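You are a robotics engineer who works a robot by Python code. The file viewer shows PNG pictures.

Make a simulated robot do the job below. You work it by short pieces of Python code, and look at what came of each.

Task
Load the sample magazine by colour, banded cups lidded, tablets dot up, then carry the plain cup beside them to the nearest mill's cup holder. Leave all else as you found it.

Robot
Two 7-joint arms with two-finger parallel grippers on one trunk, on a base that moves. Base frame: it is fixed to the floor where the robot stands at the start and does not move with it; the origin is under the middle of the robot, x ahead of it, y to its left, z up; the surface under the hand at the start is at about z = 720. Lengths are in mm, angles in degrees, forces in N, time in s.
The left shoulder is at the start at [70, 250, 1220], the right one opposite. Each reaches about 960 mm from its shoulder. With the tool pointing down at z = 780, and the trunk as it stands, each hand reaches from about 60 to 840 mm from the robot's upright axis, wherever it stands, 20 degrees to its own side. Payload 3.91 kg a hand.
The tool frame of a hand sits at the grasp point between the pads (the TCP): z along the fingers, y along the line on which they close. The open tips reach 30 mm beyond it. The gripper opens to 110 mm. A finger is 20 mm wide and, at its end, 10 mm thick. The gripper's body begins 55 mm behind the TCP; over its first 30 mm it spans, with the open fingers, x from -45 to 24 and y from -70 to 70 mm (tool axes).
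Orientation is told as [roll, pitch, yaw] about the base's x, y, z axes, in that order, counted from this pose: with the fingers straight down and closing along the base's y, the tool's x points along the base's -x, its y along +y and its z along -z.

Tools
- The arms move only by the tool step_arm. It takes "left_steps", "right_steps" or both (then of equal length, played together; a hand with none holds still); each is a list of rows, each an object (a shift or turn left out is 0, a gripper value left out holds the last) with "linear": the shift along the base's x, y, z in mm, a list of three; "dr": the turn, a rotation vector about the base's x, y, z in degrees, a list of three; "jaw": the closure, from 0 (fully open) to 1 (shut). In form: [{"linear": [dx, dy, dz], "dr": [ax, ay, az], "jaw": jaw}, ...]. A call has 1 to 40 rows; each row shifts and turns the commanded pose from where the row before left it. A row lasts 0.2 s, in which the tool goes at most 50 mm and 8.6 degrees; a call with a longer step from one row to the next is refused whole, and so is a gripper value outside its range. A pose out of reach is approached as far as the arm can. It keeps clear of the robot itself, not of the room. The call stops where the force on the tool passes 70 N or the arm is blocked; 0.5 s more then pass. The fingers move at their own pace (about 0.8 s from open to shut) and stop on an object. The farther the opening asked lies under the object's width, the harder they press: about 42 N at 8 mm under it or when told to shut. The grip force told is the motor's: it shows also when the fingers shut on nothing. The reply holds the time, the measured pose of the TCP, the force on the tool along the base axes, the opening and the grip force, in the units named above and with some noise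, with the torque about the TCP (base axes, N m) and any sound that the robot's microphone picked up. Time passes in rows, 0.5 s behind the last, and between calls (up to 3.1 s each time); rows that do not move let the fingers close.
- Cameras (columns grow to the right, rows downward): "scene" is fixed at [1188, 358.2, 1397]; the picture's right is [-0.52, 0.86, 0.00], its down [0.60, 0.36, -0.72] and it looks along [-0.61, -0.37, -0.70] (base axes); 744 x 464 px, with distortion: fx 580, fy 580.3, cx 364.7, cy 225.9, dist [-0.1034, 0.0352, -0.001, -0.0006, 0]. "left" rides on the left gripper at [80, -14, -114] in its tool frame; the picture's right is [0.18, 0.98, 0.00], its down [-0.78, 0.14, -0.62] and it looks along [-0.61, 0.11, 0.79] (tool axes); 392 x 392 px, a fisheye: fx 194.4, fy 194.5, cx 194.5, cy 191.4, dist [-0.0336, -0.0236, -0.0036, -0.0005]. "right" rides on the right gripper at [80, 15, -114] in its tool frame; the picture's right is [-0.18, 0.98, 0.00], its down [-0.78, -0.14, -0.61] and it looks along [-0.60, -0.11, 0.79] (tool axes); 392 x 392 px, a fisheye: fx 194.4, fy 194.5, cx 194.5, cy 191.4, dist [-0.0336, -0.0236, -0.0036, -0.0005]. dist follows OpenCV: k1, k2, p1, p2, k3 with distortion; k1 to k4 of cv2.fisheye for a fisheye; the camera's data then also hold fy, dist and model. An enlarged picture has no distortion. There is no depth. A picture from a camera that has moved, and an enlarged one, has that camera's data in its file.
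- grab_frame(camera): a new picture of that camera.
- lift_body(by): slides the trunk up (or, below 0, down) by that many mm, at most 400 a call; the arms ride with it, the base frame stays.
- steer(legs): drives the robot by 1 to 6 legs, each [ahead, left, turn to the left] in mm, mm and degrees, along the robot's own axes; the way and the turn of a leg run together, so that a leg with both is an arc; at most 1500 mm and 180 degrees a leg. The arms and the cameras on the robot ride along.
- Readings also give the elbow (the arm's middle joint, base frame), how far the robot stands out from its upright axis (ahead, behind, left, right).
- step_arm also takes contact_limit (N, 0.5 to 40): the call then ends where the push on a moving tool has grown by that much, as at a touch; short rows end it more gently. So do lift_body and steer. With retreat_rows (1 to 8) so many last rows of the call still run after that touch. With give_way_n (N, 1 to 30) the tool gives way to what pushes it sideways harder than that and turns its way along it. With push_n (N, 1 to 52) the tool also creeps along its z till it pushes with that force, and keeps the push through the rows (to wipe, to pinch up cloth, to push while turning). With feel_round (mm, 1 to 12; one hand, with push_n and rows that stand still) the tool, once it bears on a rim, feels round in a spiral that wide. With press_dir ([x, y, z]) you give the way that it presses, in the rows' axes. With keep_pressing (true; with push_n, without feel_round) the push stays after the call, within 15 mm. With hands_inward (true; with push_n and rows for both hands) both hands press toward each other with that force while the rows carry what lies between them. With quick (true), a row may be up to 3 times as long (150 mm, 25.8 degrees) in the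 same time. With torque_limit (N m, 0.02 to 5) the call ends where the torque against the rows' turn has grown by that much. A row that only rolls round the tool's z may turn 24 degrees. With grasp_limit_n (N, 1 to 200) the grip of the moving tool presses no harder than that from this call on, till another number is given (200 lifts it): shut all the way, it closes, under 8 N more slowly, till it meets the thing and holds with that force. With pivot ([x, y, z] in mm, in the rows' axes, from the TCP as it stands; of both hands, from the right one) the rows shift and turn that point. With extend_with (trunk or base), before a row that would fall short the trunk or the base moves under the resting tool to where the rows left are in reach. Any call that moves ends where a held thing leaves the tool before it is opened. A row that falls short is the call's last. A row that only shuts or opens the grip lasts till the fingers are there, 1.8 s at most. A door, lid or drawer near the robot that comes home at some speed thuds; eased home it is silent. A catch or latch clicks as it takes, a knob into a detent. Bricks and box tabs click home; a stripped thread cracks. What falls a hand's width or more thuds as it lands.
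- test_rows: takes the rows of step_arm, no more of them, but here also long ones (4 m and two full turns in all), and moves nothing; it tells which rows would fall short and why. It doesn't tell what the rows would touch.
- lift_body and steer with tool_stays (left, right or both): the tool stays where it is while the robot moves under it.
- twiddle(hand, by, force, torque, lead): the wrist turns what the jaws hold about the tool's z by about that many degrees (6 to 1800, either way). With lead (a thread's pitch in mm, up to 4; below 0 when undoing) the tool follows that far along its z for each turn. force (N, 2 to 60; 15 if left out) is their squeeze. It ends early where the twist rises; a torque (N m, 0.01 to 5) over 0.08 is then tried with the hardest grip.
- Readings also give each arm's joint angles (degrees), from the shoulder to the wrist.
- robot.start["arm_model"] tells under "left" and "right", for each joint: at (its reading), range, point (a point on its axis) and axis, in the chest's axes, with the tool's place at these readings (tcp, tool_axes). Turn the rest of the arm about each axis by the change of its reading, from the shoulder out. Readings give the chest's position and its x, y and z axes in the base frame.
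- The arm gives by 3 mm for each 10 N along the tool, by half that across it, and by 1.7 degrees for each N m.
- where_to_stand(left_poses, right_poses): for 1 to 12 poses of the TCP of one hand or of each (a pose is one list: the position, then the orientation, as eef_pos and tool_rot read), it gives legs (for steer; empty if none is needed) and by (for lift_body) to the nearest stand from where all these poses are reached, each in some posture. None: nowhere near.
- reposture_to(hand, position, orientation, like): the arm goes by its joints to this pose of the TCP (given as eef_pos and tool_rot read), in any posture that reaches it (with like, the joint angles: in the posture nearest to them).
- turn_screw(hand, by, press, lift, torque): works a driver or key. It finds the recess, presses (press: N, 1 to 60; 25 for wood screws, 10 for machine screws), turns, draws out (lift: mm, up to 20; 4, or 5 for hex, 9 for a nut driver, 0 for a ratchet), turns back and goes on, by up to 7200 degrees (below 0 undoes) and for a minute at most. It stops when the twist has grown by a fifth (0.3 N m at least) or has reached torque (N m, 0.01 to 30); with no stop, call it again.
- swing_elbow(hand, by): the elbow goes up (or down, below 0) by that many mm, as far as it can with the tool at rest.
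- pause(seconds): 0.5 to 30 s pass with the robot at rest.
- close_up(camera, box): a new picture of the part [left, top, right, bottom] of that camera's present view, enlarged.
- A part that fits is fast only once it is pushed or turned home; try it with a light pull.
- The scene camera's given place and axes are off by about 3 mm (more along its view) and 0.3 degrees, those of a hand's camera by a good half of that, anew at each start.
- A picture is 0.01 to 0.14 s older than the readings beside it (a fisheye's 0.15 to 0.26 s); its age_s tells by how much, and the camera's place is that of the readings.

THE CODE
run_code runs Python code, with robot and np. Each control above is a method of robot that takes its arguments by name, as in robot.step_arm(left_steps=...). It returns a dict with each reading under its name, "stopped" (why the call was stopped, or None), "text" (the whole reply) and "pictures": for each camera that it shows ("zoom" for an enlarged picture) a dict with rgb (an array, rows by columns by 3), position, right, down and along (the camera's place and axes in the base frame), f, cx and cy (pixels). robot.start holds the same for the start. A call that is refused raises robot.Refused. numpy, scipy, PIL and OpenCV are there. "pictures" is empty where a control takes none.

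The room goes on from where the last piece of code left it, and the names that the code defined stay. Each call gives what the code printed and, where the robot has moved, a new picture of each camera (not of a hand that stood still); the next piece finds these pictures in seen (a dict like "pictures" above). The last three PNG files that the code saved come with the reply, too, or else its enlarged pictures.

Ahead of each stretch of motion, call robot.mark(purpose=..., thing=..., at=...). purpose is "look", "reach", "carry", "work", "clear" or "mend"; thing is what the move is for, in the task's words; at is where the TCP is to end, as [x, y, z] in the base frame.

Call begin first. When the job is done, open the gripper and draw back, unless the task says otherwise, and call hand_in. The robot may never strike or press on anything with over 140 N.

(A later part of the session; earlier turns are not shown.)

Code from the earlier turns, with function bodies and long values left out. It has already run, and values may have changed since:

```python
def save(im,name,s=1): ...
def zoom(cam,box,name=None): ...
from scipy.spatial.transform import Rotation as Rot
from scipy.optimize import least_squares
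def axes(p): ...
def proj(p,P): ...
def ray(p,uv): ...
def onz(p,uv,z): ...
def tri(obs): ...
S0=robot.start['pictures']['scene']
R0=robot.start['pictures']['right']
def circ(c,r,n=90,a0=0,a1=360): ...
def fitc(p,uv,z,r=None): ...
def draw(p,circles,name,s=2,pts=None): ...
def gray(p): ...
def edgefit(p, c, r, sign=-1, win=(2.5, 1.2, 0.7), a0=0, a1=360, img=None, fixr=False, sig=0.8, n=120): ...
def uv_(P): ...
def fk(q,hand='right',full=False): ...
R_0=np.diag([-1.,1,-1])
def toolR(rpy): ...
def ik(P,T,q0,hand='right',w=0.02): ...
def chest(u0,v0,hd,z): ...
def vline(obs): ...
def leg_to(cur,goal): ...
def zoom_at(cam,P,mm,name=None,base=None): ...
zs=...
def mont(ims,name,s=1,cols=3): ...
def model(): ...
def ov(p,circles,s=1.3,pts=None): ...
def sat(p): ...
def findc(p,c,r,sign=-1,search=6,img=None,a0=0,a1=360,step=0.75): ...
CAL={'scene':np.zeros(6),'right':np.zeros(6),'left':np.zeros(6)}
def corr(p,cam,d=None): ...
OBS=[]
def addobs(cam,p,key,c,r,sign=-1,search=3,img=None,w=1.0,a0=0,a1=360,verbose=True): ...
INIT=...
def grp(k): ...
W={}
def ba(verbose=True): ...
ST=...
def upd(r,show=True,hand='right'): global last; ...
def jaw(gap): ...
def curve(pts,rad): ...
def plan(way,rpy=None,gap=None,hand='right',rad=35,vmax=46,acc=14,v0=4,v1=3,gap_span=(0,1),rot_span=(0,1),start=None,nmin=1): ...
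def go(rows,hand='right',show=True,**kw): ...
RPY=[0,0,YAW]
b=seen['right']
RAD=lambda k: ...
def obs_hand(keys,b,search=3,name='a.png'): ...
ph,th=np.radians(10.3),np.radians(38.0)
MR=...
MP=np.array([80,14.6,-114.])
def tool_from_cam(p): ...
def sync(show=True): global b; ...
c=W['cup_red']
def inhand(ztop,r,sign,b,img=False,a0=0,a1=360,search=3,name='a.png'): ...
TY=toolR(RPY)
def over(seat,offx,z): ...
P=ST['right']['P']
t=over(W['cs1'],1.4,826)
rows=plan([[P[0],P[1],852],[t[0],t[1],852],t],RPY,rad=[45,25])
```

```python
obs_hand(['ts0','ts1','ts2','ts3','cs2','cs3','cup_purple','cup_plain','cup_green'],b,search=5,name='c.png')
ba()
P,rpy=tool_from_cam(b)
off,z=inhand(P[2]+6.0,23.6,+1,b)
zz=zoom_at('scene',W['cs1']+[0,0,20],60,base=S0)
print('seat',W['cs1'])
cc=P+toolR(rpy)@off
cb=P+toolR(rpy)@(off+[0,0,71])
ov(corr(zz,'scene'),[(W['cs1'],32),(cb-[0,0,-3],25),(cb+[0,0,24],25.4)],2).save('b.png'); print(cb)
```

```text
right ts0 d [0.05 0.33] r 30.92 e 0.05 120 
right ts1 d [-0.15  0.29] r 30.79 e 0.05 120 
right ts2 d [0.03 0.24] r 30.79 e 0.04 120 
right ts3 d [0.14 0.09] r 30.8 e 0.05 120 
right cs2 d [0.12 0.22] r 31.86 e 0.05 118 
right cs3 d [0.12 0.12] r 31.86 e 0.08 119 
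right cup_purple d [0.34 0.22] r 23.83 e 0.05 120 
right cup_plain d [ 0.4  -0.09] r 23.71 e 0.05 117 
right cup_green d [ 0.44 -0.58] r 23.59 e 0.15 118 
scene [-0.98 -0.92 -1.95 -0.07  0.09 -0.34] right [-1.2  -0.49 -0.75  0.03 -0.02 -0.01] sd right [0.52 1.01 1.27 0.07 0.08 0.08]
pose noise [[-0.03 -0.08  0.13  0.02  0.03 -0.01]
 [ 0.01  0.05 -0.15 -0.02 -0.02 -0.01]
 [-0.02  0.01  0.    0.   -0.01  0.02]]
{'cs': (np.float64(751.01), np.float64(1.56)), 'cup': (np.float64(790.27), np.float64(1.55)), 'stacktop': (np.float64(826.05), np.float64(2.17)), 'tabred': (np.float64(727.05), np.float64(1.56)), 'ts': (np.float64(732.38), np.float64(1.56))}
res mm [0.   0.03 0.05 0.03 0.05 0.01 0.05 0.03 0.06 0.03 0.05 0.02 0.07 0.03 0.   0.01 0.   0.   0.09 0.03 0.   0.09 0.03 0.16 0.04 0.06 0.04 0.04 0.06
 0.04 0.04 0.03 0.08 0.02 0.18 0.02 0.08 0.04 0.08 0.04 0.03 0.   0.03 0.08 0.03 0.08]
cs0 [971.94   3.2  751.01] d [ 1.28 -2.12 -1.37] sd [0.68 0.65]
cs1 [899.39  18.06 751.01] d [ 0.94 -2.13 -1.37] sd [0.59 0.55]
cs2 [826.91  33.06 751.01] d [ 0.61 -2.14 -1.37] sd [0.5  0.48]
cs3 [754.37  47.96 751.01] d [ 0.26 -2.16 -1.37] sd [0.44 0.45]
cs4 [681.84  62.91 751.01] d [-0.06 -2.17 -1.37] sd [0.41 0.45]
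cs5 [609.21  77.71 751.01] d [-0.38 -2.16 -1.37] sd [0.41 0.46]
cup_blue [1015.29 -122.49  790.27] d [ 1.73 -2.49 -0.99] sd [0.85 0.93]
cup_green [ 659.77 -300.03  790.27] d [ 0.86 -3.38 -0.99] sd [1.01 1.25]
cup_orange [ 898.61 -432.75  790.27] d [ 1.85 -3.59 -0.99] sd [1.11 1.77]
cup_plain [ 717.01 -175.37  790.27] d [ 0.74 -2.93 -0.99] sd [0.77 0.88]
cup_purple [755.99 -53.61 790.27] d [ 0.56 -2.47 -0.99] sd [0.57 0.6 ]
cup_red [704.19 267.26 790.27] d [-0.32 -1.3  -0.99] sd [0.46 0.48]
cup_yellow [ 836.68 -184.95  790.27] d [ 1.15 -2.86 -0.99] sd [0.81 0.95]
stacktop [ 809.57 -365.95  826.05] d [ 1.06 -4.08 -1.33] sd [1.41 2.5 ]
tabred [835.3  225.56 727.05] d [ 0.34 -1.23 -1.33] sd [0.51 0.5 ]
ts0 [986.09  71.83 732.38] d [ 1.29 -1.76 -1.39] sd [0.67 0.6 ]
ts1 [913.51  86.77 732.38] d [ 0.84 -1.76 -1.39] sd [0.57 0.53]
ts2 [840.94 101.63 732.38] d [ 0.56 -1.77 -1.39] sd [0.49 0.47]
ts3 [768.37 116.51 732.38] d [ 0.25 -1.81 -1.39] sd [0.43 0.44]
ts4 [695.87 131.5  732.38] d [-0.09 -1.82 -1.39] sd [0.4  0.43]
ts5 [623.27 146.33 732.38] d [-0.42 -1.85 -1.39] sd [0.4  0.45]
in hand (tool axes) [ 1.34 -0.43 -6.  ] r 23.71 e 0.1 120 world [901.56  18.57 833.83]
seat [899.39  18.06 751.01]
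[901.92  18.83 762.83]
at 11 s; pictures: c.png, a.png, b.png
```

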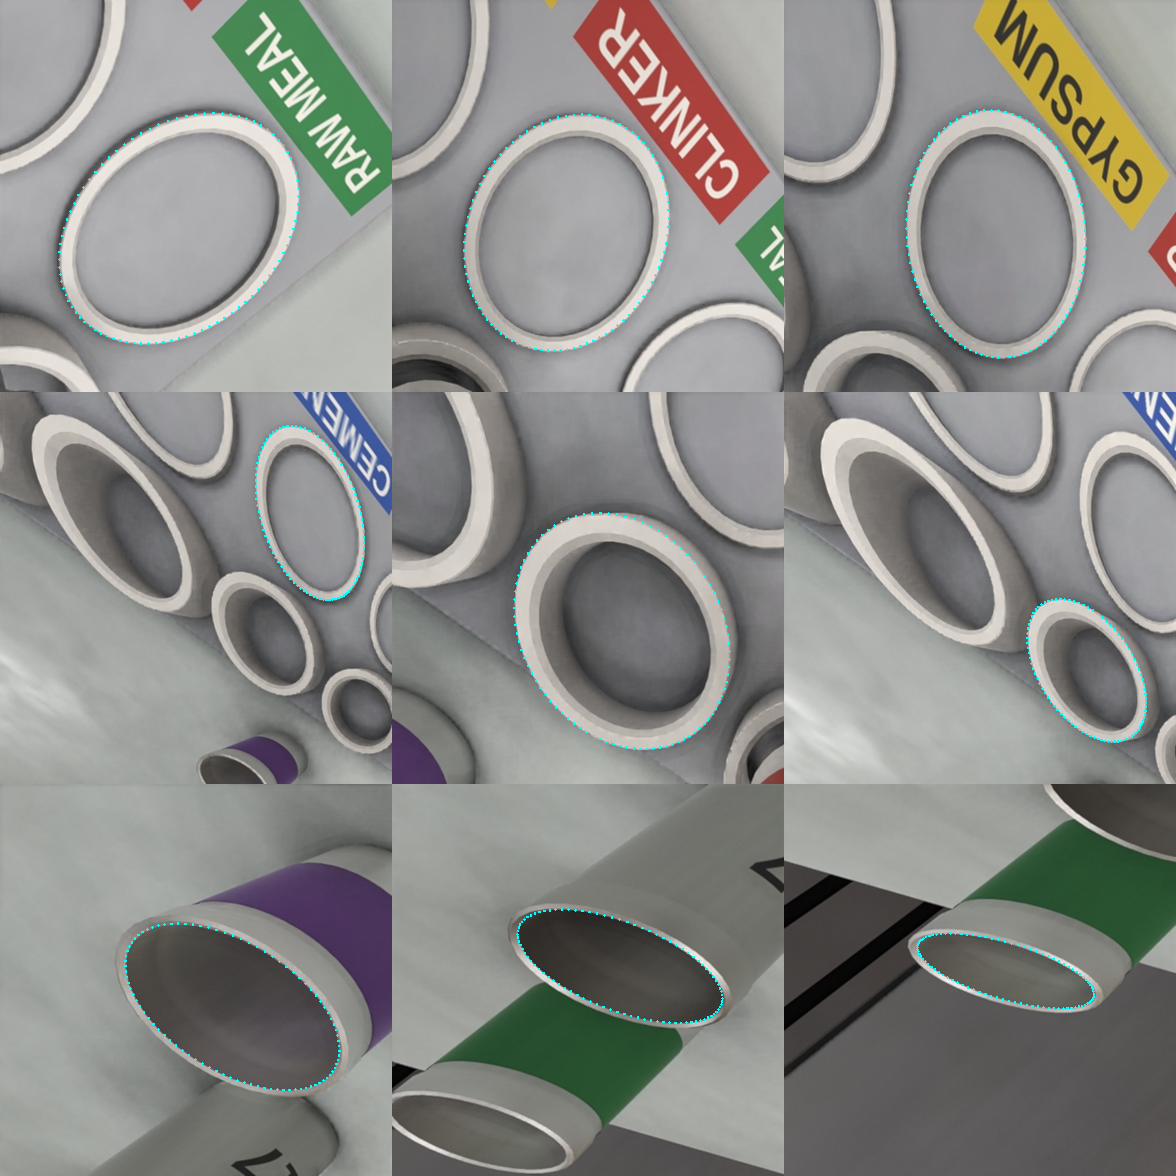

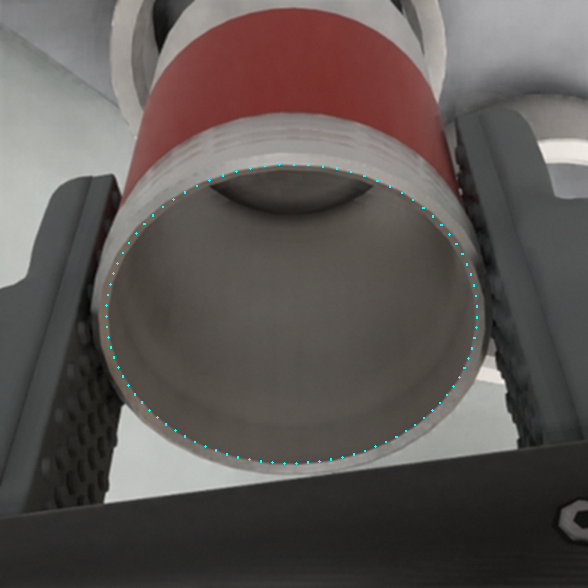

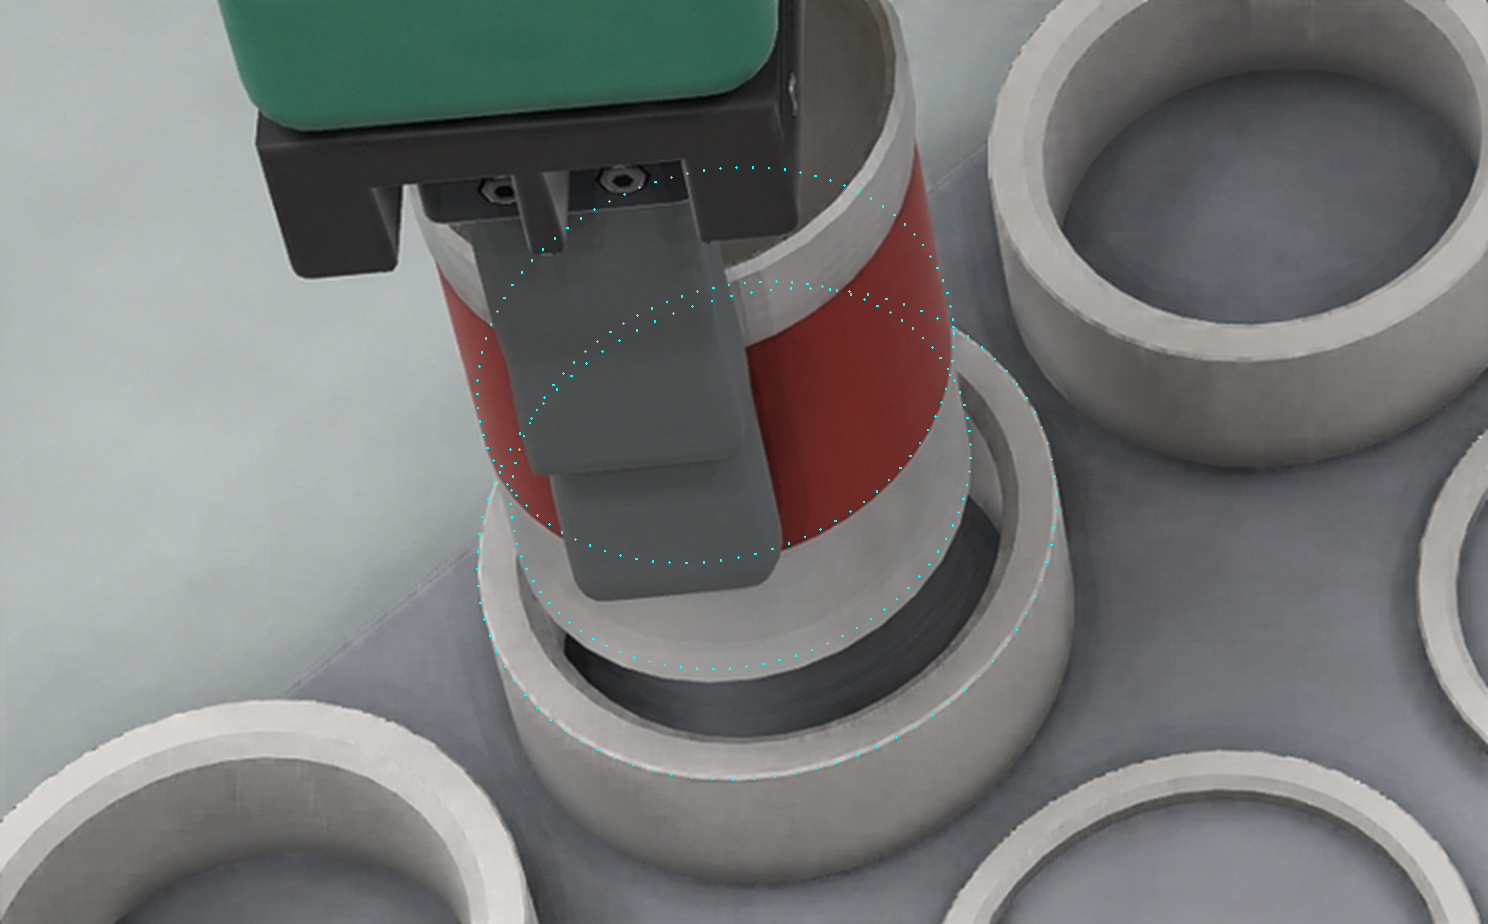

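```python
for k in W: INIT[k]=W[k].copy()
def seatpos(seat,off,z):
    o=TY@np.array([off[0],off[1],0]); return np.array([seat[0]-o[0],seat[1]-o[1],z])
def descend(t,first=6,tail=(2,1.5,1),step=5,rpy=None):
    # lateral correction in the first row, then straight down, slowing at the end
    P=ST['right']['P']; rv=np.degrees(Rot.from_matrix(toolR(RPY if rpy is None else rpy)@toolR(ST['right']['rpy']).T).as_rotvec())
    dz=P[2]-t[2]; rows=[{'linear':[float(t[0]-P[0]),float(t[1]-P[1]),-float(first)],'dr':[float(x) for x in rv]}]
    rest=dz-first-sum(tail); n=int(np.ceil(rest/step))
    if n>0: rows+=[{'linear':[0,0,-float(rest/n)]}]*n
    else: rows[0]['linear'][2]-=float(rest)
    rows+=[{'linear':[0,0,-float(d)]} for d in tail]; return rows
t=seatpos(W['cs1'],off,793.5)
go(descend(t,first=3),contact_limit=8); sync();
```

```text
t 13.7 P [898.7  18.3 796.1] rpy [ -0.2  -0.1 -52.1] F [-0.3, 1.4, 1.4] gap 51.2 grip 24.9 q [  42.   61.  -59.   90. -112.   78.  -77.] elb [ 695. -107. 1073.] stopped stopped in row 10 (right hand): the force on the tool changed by as much as was asked; the commanded pose now lies on the row's line, as far along as the tool got
  >> ["right joints allow a turn about the tool's z of: [280.0, -90.0]", "stopped in row 10 (right hand): the force on the tool changed by as much as was asked; the commanded pose now lies on the row's line, as far along as the tool got"]
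  cam-derived P [899.28  17.17 795.8 ] rpy [ -0.12  -0.12 -52.1 ] minus reading [ 0.58 -1.13 -0.3 ]
at 14 s; pictures: scene, right
```

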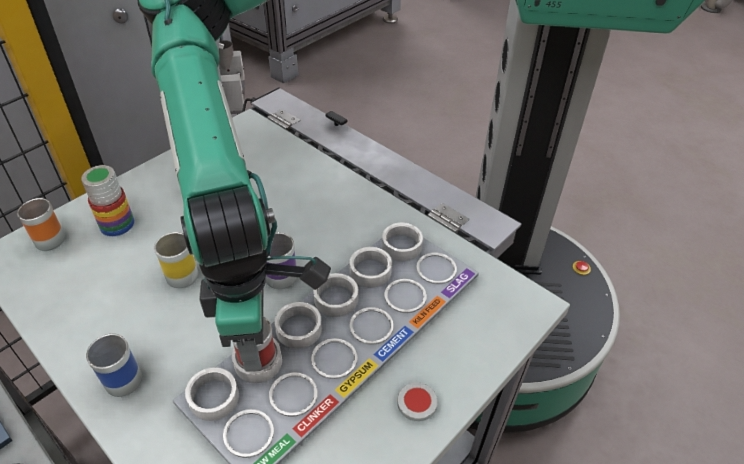

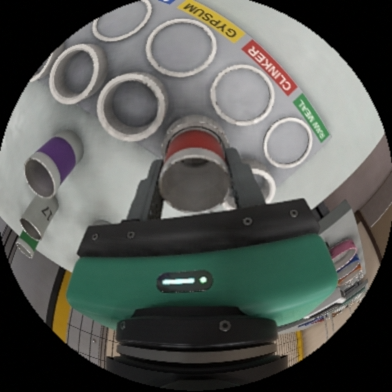

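```python
P,rpy=tool_from_cam(b); T=toolR(rpy); g=ST['right']['gap']/2
def tipbox(P,T,g,zt=30,th=10):
    pts=[]
    for s in (1,-1):
        for t in np.linspace(0,1,8):
            for a,c in (((-10,g),(10,g)),((-10,g+th),(10,g+th)),((10,g),(10,g+th)),((-10,g),(-10,g+th))):
                q=np.array(a)*(1-t)+np.array(c)*t; pts.append(P+T@[q[0],s*q[1],zt])
    return np.array(pts)
pts=tipbox(P,T,g)
zz=zoom_at('scene',P+T@[0,g+5,25],45,base=S0); ov(corr(zz,'scene'),[],2,pts).save('a.png')
ims=[ov(corr(zoom_at('right',P+T@[0,s*(g+5),30],22,base=b),'right'),[],2,pts) for s in (-1,1)]; mont(ims,'b.png')
```

```text
at 14 s; pictures: a.png, b.png
```

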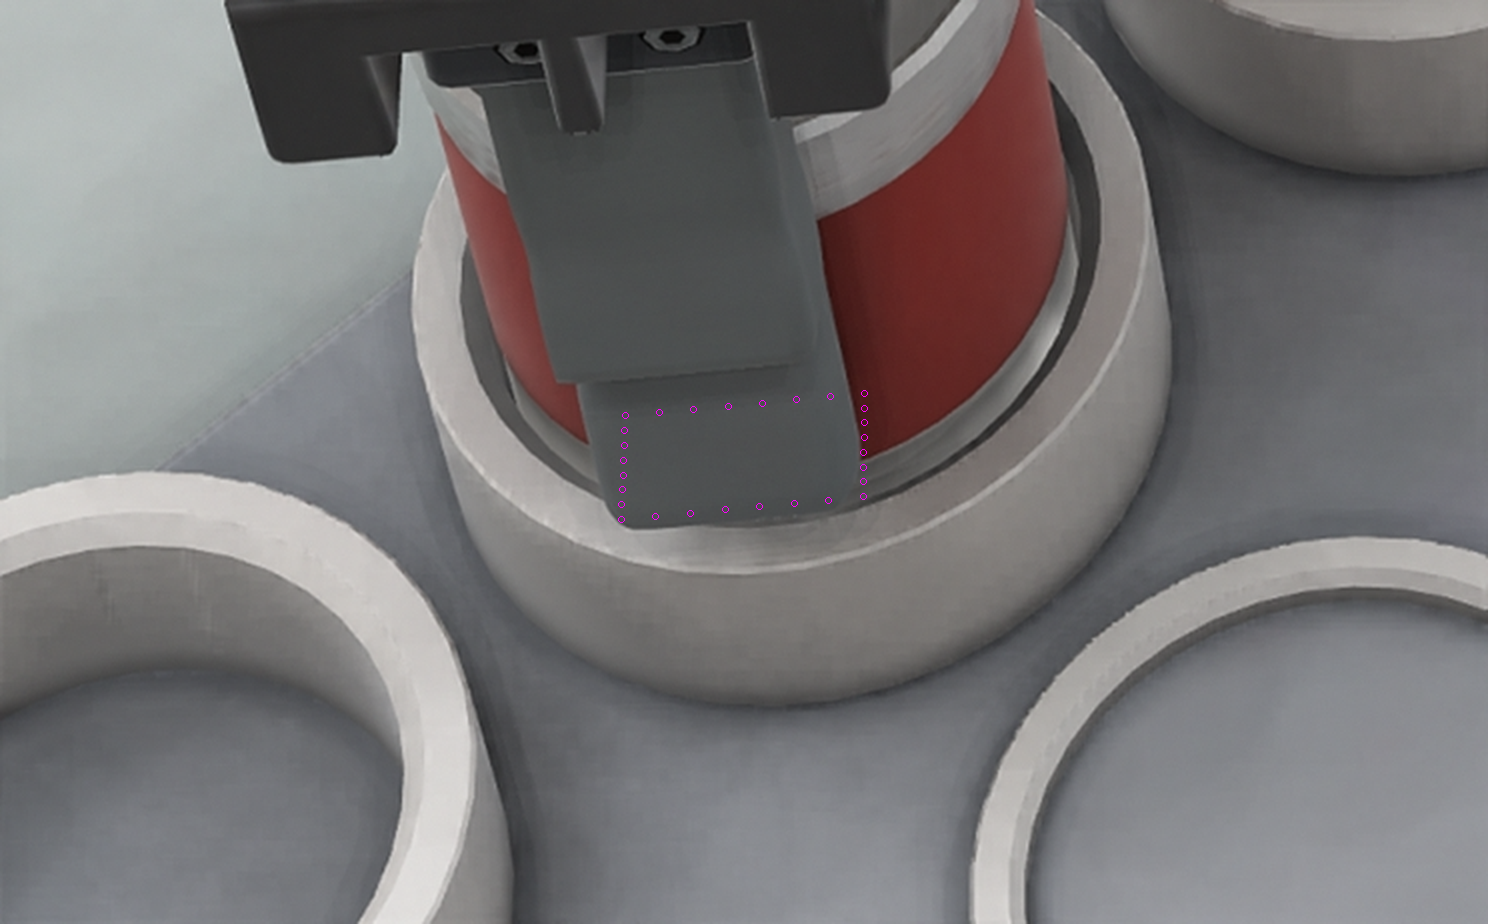

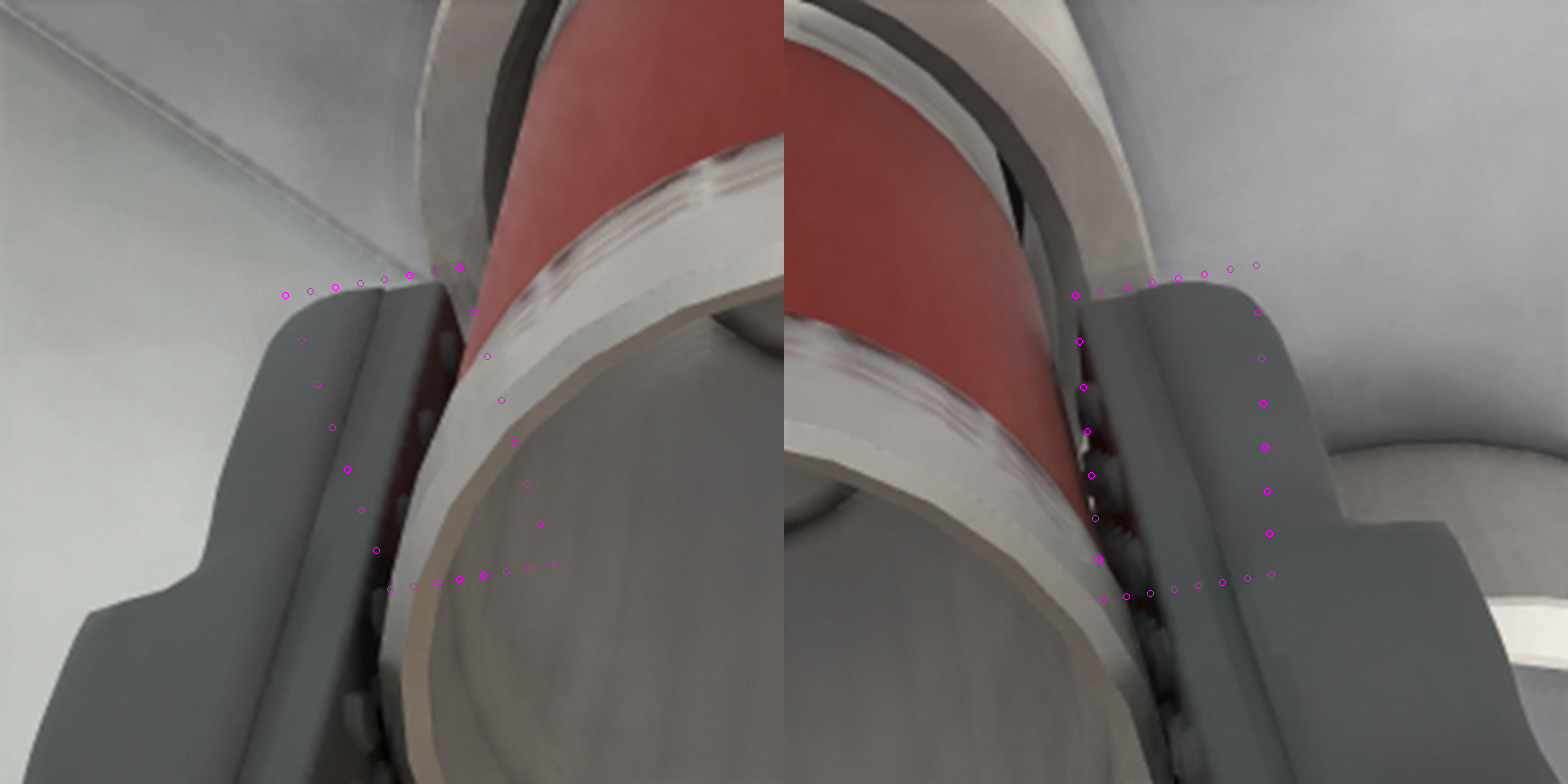

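```python
def release_to(t,zc,gap_open=68,gap_next=None,rad=[25,35],rpy=None):
    P=ST['right']['P']
    way=[[P[0],P[1],zc],[t[0],t[1],max(zc,t[2])],t] if zc>t[2]+1 else [[P[0],P[1],zc],t]
    rows=[{'jaw':jaw(gap_open)}]+plan(way,RPY if rpy is None else rpy,rad=rad,gap=gap_next,gap_span=(0.35,1),rot_span=(0.2,1))
    return rows
c=W['tabred']; t=np.array([c[0],c[1],766])
robot.mark(purpose='clear',thing='red banded cup',at=[899.,17.,850.])
rows=release_to(t,855)
robot.mark(purpose='reach',thing='red tablet',at=[float(c[0]),float(c[1]),753.])
go(rows); sync();
```

```text
t 16.7 P [836.  226.4 763.6] rpy [ -0.1   0.3 -51.6] F [-1.3, 0.0, 0.4] gap 68.3 grip 0.1 q [  47.   39.  -66.   88. -122.   84.  -58.] elb [ 701.   31. 1006.] stopped None
  >> ["right joints allow a turn about the tool's z of: [260.0, -120.0]"]
  cam-derived P [835.91 225.61 763.15] rpy [ -0.15   0.35 -51.58] minus reading [-0.09 -0.79 -0.45]
at 17 s; pictures: scene, right
```

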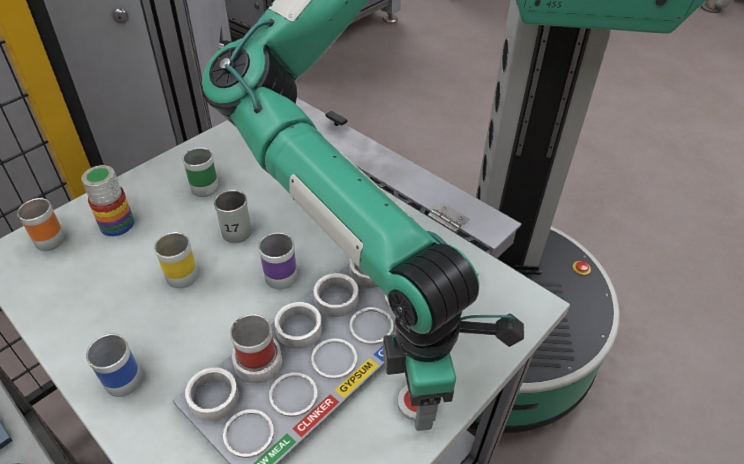

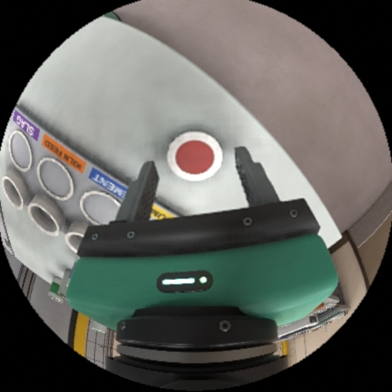

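```python
obs_hand(['tabred','ts4','ts5'],b,name='c.png'); ba(False); print(W['tabred'],CAL)
c=W['tabred']; t=np.array([c[0],c[1],c[2]-0.2-4.3+30])
go(descend(t,first=4,tail=(2,1),step=5)+[{'jaw':1.0}],grasp_limit_n=22); sync();
P,rpy=tool_from_cam(b); print('target',t)
off,z=inhand(c[2],17.4,-1,b,img=True)
zz=zoom_at('scene',c,45,base=S0); ov(corr(zz,'scene'),[(c-[0,0,.2],25.5),(c-[0,0,8.8],25.5)],2,tipbox(P,toolR(rpy),25.6)).save('b.png')
```

```text
right tabred d [-1.04  1.21] r 16.9 e 0.0 120 
right ts4 d [3.67 4.2 ] r 29.97 e 0.07 120 REJECT
right ts5 d [3.58 3.55] r 31.2 e 0.35 40 REJECT
[835.38 226.   726.63] {'scene': array([-0.39, -0.91, -2.98, -0.08,  0.05, -0.37]), 'right': array([-0.71, -0.27, -0.69,  0.06, -0.03, -0.05]), 'left': array([0., 0., 0., 0., 0., 0.])}
t 18.8 P [835.9 227.2 752.3] rpy [ -0.1  -0.1 -52.2] F [-0.8, -0.5, 0.5] gap 50.3 grip 19.9 q [  46.   38.  -66.   88. -123.   83.  -58.] elb [701.  36. 995.] stopped None
  >> ["right joints allow a turn about the tool's z of: [260.0, -120.0]"]
  cam-derived P [836.13 227.16 752.92] rpy [ -0.05  -0.29 -52.16] minus reading [ 0.23 -0.04  0.62]
target [835.38 226.   752.13]
in hand (tool axes) [-0.89 -0.28 26.29] r 17.42 e 0.01 120 world [836.52 226.17 726.63]
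at 19 s; pictures: scene, right, c.png, a.png, b.png
```

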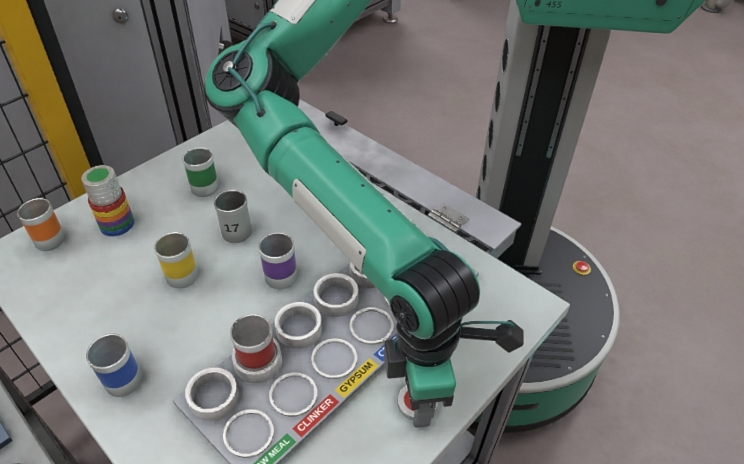

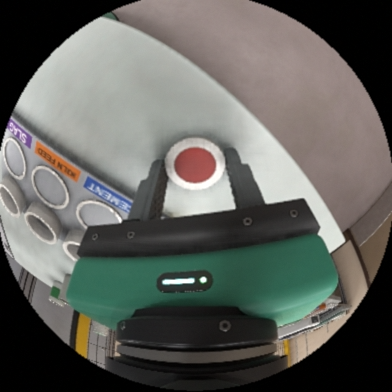

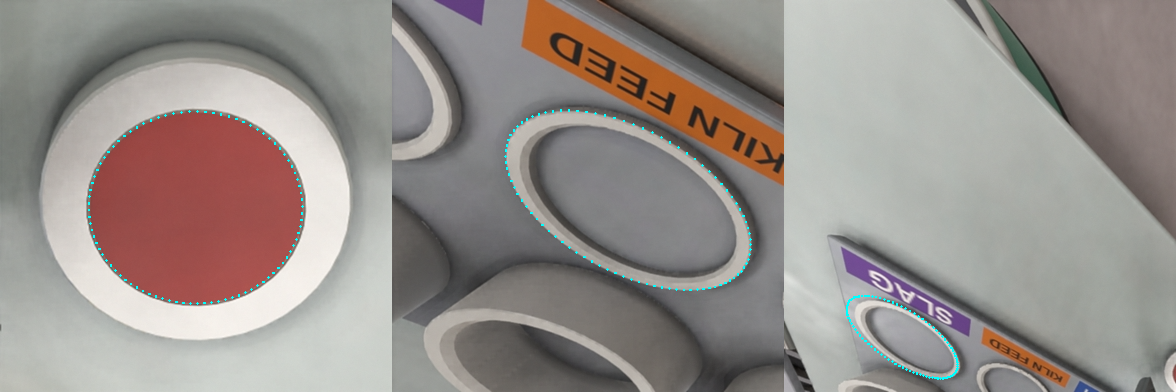

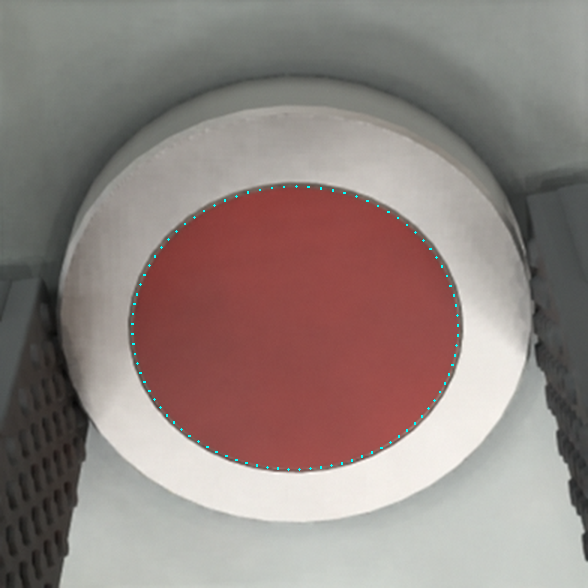

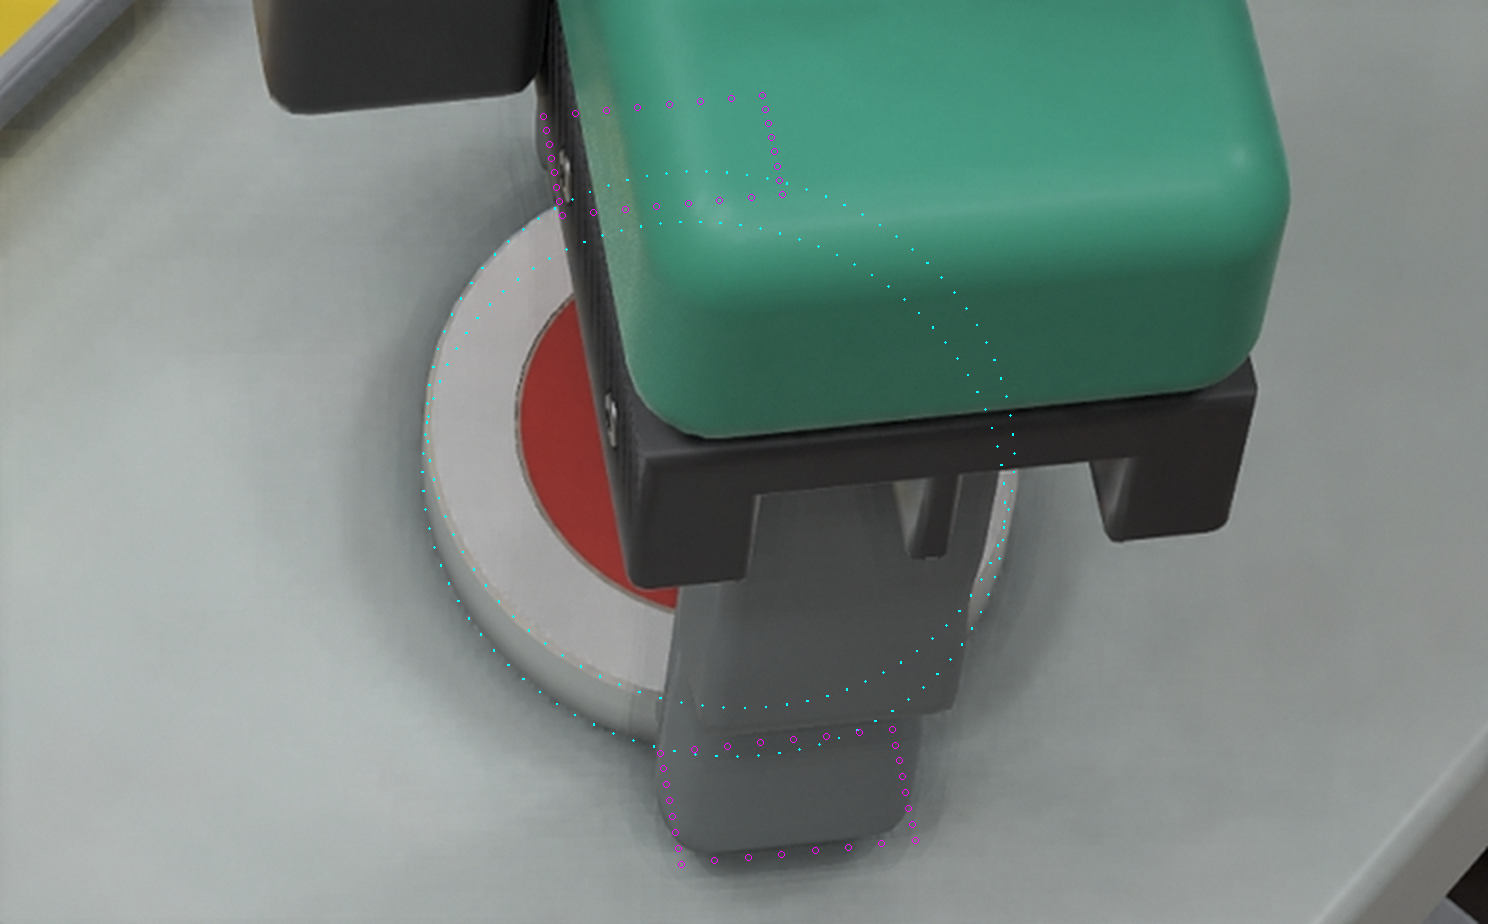

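```python
for o in OBS[-3:]+OBS[22:24]+OBS[34:35]: print(o[2],o[1]['position'],o[1]['age_s'])
print(b['position'],b['age_s'],seen['right']['position'],seen['right']['age_s'],z['age_s'])
OBS.pop(); ba(False); print(W['tabred'],CAL)
sync(); off,z=inhand(W['tabred'][2],17.4,-1,b,img=True); print(z['age_s'])
```

```text
cup_plain [864.4  89.4 941.9] 0.234
cup_green [864.4  89.4 941.9] 0.234
tabred [798.3 297.  877.6] 0.251
tabred [ 616.3  237.4 1047.6] 0.241
cup_purple [ 616.3  237.4 1047.6] 0.241
cup_red [665.8 340.3 949.9] 0.236
[798.3 299.8 866.5] 0.23 [798.3 299.8 866.5] 0.23 0.23
[835.3  225.57 727.05] {'scene': array([-0.97, -0.92, -1.95, -0.07,  0.09, -0.34]), 'right': array([-1.2 , -0.49, -0.75,  0.03, -0.02, -0.01]), 'left': array([0., 0., 0., 0., 0., 0.])}
  cam-derived P [836.13 227.16 752.92] rpy [ -0.05  -0.29 -52.16] minus reading [0. 0. 0.]
in hand (tool axes) [-0.44 -0.65 25.87] r 17.37 e 0.0 120 world [835.95 226.3  727.05]
0.23
at 19 s; pictures: a.png
```

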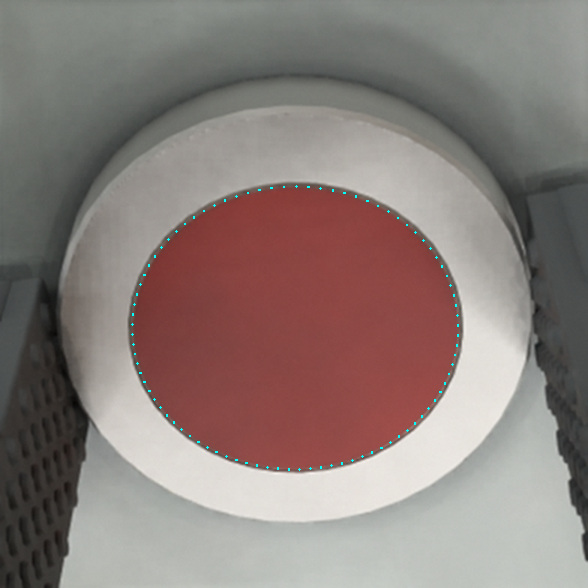

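```python
def ease(rows):
    # spread the last row over three, so the hand is at rest for the picture
    l=rows[-1]; out=rows[:-1]
    for f in (0.72,0.24,0.04):
        r_=dict(l); r_['linear']=[x*f for x in l['linear']]; r_['dr']=[x*f for x in l['dr']]; out.append(r_)
    return out
def carry_to(t,zc,rad=[40,30],rpy=None):
    P=ST['right']['P']
    return ease(plan([[P[0],P[1],zc],[t[0],t[1],zc],t],RPY if rpy is None else rpy,rad=rad,rot_span=(0.1,0.9)))
t=seatpos(W['ts1'],off,776)
robot.mark(purpose='carry',thing='red tablet',at=[float(t[0]),float(t[1]),764.])
go(carry_to(t,795,rad=[25,18])); sync(); print(t)
def check_pose(keys,name='c.png'):
    ims=[];ds=[]
    for k in keys:
        z=zoom_at('right',W[k],RAD(k)+14,base=b); q=corr(z,'right')
        cc,rr,e,n=findc(q,W[k],RAD(k),+1 if k[:4]=='cup_' else -1,3); print('  ',k,'d',(cc-W[k])[:2],'r',rr,e,n); ims.append(ov(q,[(cc,rr)],1))
        if e<0.2 and n>70: ds.append((cc-W[k])[:2])
    mont(ims,name); return ds
check_pose(['ts2','ts0'])
P,rpy=tool_from_cam(b); off,z=inhand(P[2]-25.9,17.4,-1,b,img=True)
```

```text
t 21.0 P [912.3  87.8 777.2] rpy [  0.    0.2 -52.1] F [0.3, -0.4, -0.4] gap 50.2 grip 19.8 q [  46.   52.  -61.   84. -115.   80.  -74.] elb [ 708.  -51. 1042.] stopped None
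  >> ["right joints allow a turn about the tool's z of: [270.0, -100.0]"]
  cam-derived P [912.2   85.84 776.78] rpy [  0.04   0.15 -52.19] minus reading [-0.1  -1.96 -0.42]
[913.75  87.52 776.  ]
   ts2 d [ 0.76 -0.12] r 30.47 0.05 120
   ts0 d [-1.41 -0.01] r 30.46 0.04 69
in hand (tool axes) [-0.42 -0.65 25.9 ] r 17.32 e 0.04 120 world [911.92  85.17 750.88]
at 21 s; pictures: scene, right, c.png, a.png
```

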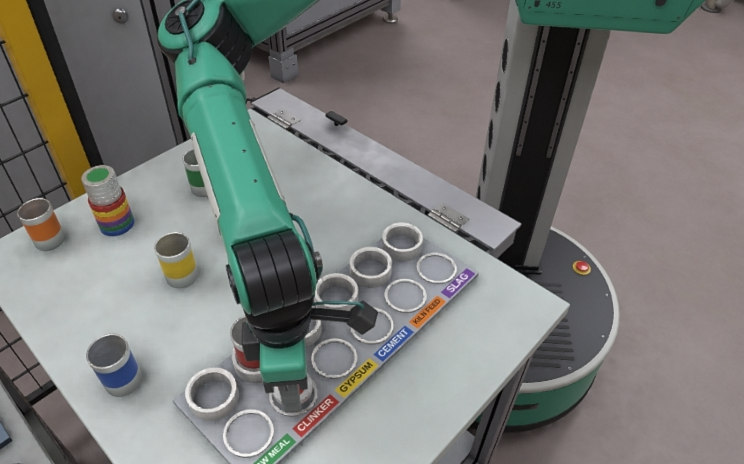

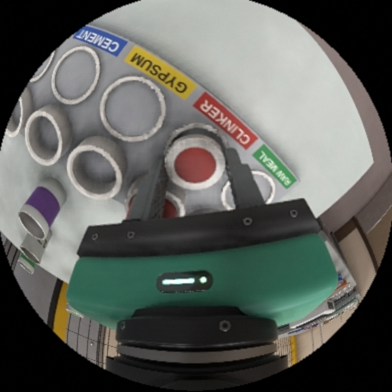

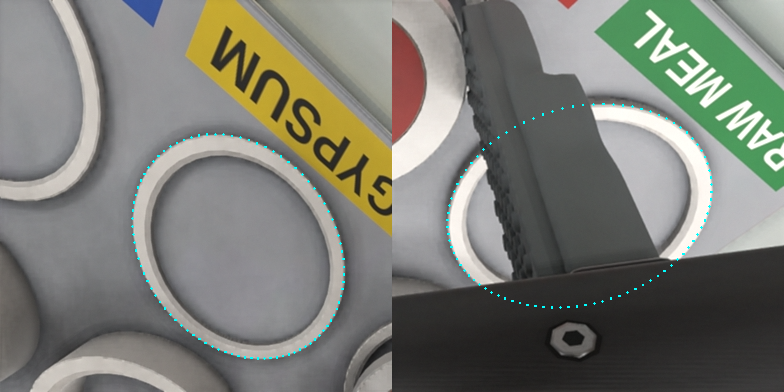

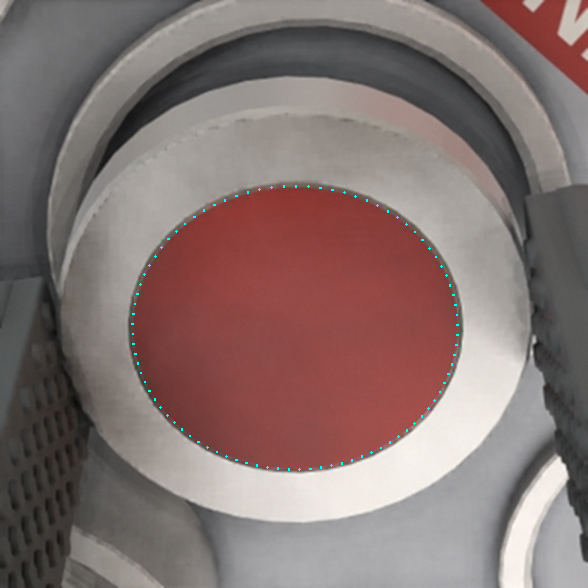

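```python
T=toolR(rpy); c=P+T@off
zz=zoom_at('scene',W['ts1']+[0,0,8],45,base=S0); print(zz['age_s'],z['age_s'])
ov(corr(zz,'scene'),[(W['ts1'],31),(c-[0,0,.2],25.5),(c-[0,0,8.8],25.5),(c,17.4)],2,tipbox(P,T,25.3)).save('b.png')
def pose_fix(keys,b,name='c.png',search=3):
    # camera translation that best explains the rings seen in the hand picture
    rays=[];ims=[]
    for k in keys:
        z=zoom_at('right',W[k],RAD(k)+14,base=b); q=corr(z,'right')
        cc,rr,e,n=findc(q,W[k],RAD(k),+1 if k[:4]=='cup_' else -1,search); ims.append(ov(q,[(cc,rr)],1))
        if e<0.15 and n>60: rays.append((W[k],(cc-q['position'])/np.linalg.norm(cc-q['position'])))
        else: print('  skip',k,e,n)
    mont(ims,name); o=q['position']
    s=least_squares(lambda d:np.ravel([np.cross(w-o-d,v) for w,v in rays]),np.zeros(3)); print('  picture was taken from pose +',s.x,'res',np.abs(s.fun).max(),len(rays)); return s.x
pose_fix(['ts0','ts2','ts3','cs2','cs3'],b)
```

```text
0.032 0.262
  picture was taken from pose + [-0.17  0.94  2.29] res 0.22747522916974106 5
at 21 s; pictures: b.png, c.png
```

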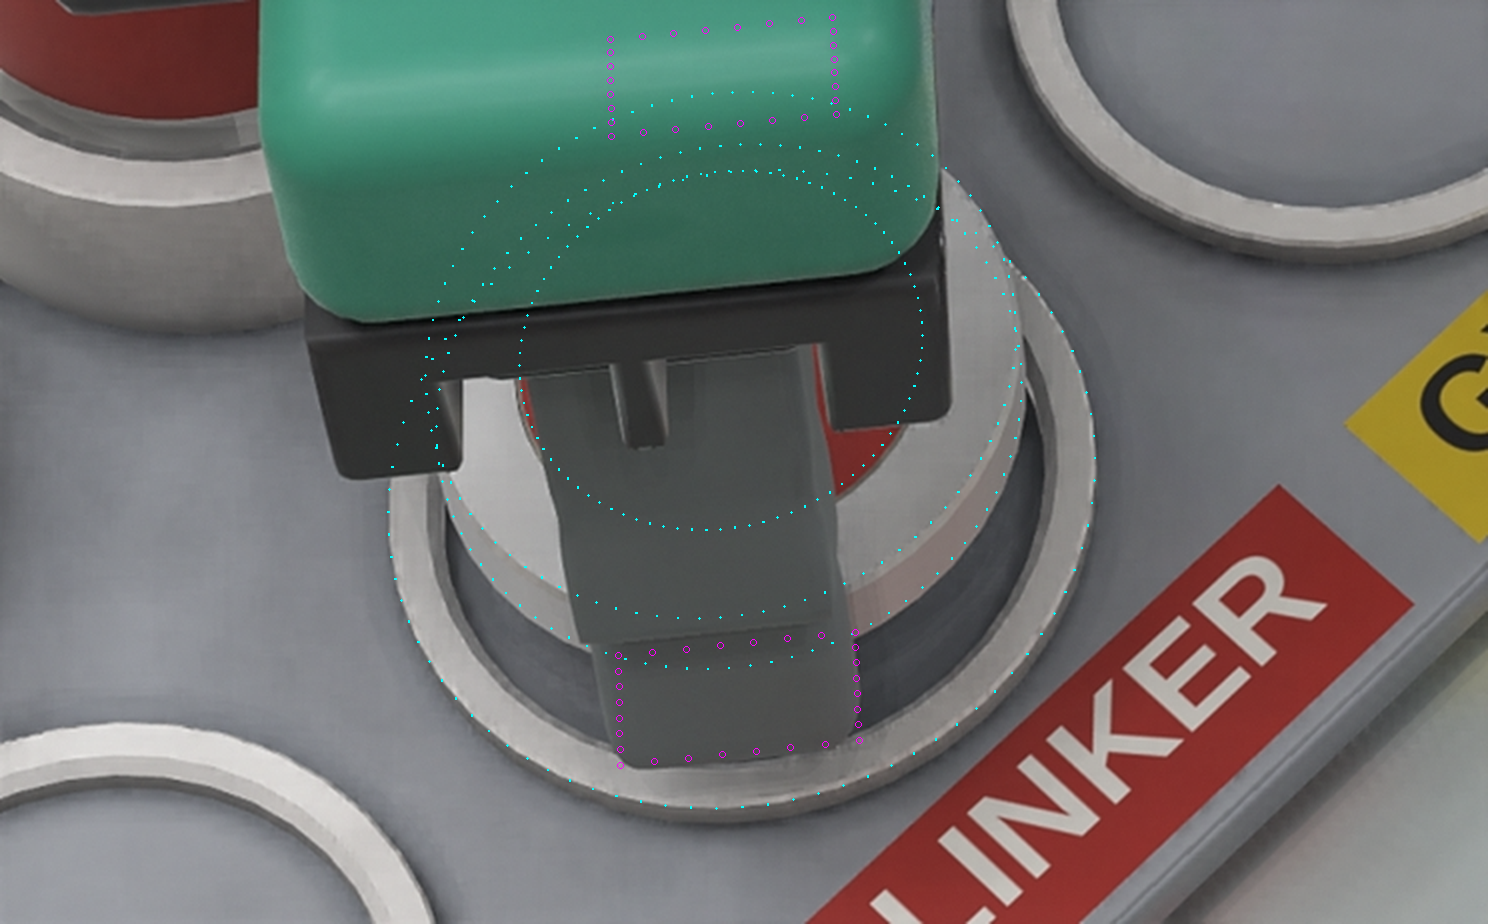

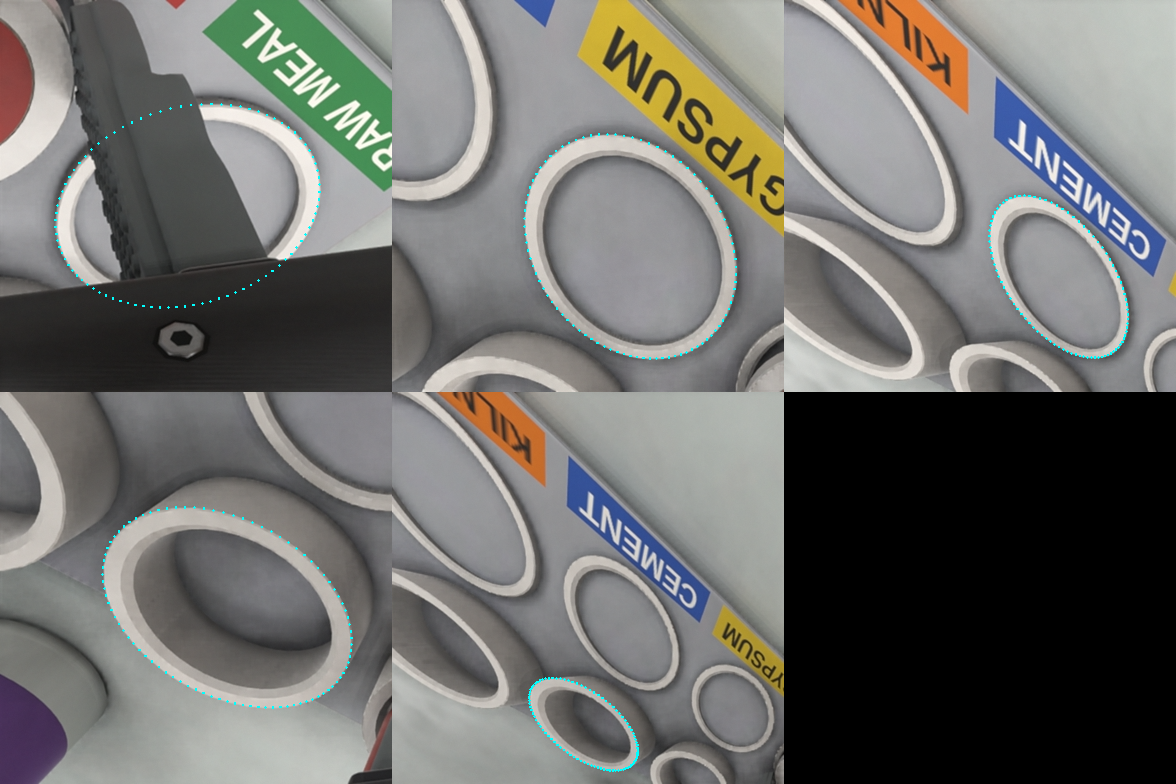

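```python
t=seatpos(W['ts1'],off,762.8)
go(descend(t,first=2,tail=(2,1.5,1,.5),step=4),contact_limit=5); sync(); print(t)
P,rpy=tool_from_cam(b);T=toolR(rpy); c=P+T@off; print(c)
zz=zoom_at('scene',W['ts1']+[0,0,5],45,base=S0)
ov(corr(zz,'scene'),[(W['ts1'],31),(c-[0,0,.2],25.5),(c,17.4)],2).save('b.png')
pose_fix(['ts0','ts2','ts3','cs2','cs3'],b)
off2,z=inhand(P[2]-25.9,17.4,-1,b,img=True)
```

```text
t 22.6 P [915.8  88.4 764.3] rpy [  0.    0.2 -51.7] F [0.7, 0.5, 1.9] gap 50.2 grip 19.8 q [  45.   51.  -61.   82. -116.   79.  -75.] elb [ 705.  -46. 1037.] stopped None
  >> ["right joints allow a turn about the tool's z of: [270.0, -100.0]"]
  cam-derived P [912.36  88.06 764.77] rpy [ -0.03   0.24 -51.64] minus reading [-3.44 -0.34  0.47]
[913.76  87.51 762.8 ]
[912.03  87.4  738.87]
  skip ts0 0.03 55
  picture was taken from pose + [1.42 0.21 0.29] res 0.07120294103661706 4
in hand (tool axes) [-0.42 -0.65 25.9 ] r 17.31 e 0.04 120 world [912.03  87.41 738.87]
at 23 s; pictures: scene, right, b.png, c.png, a.png
```

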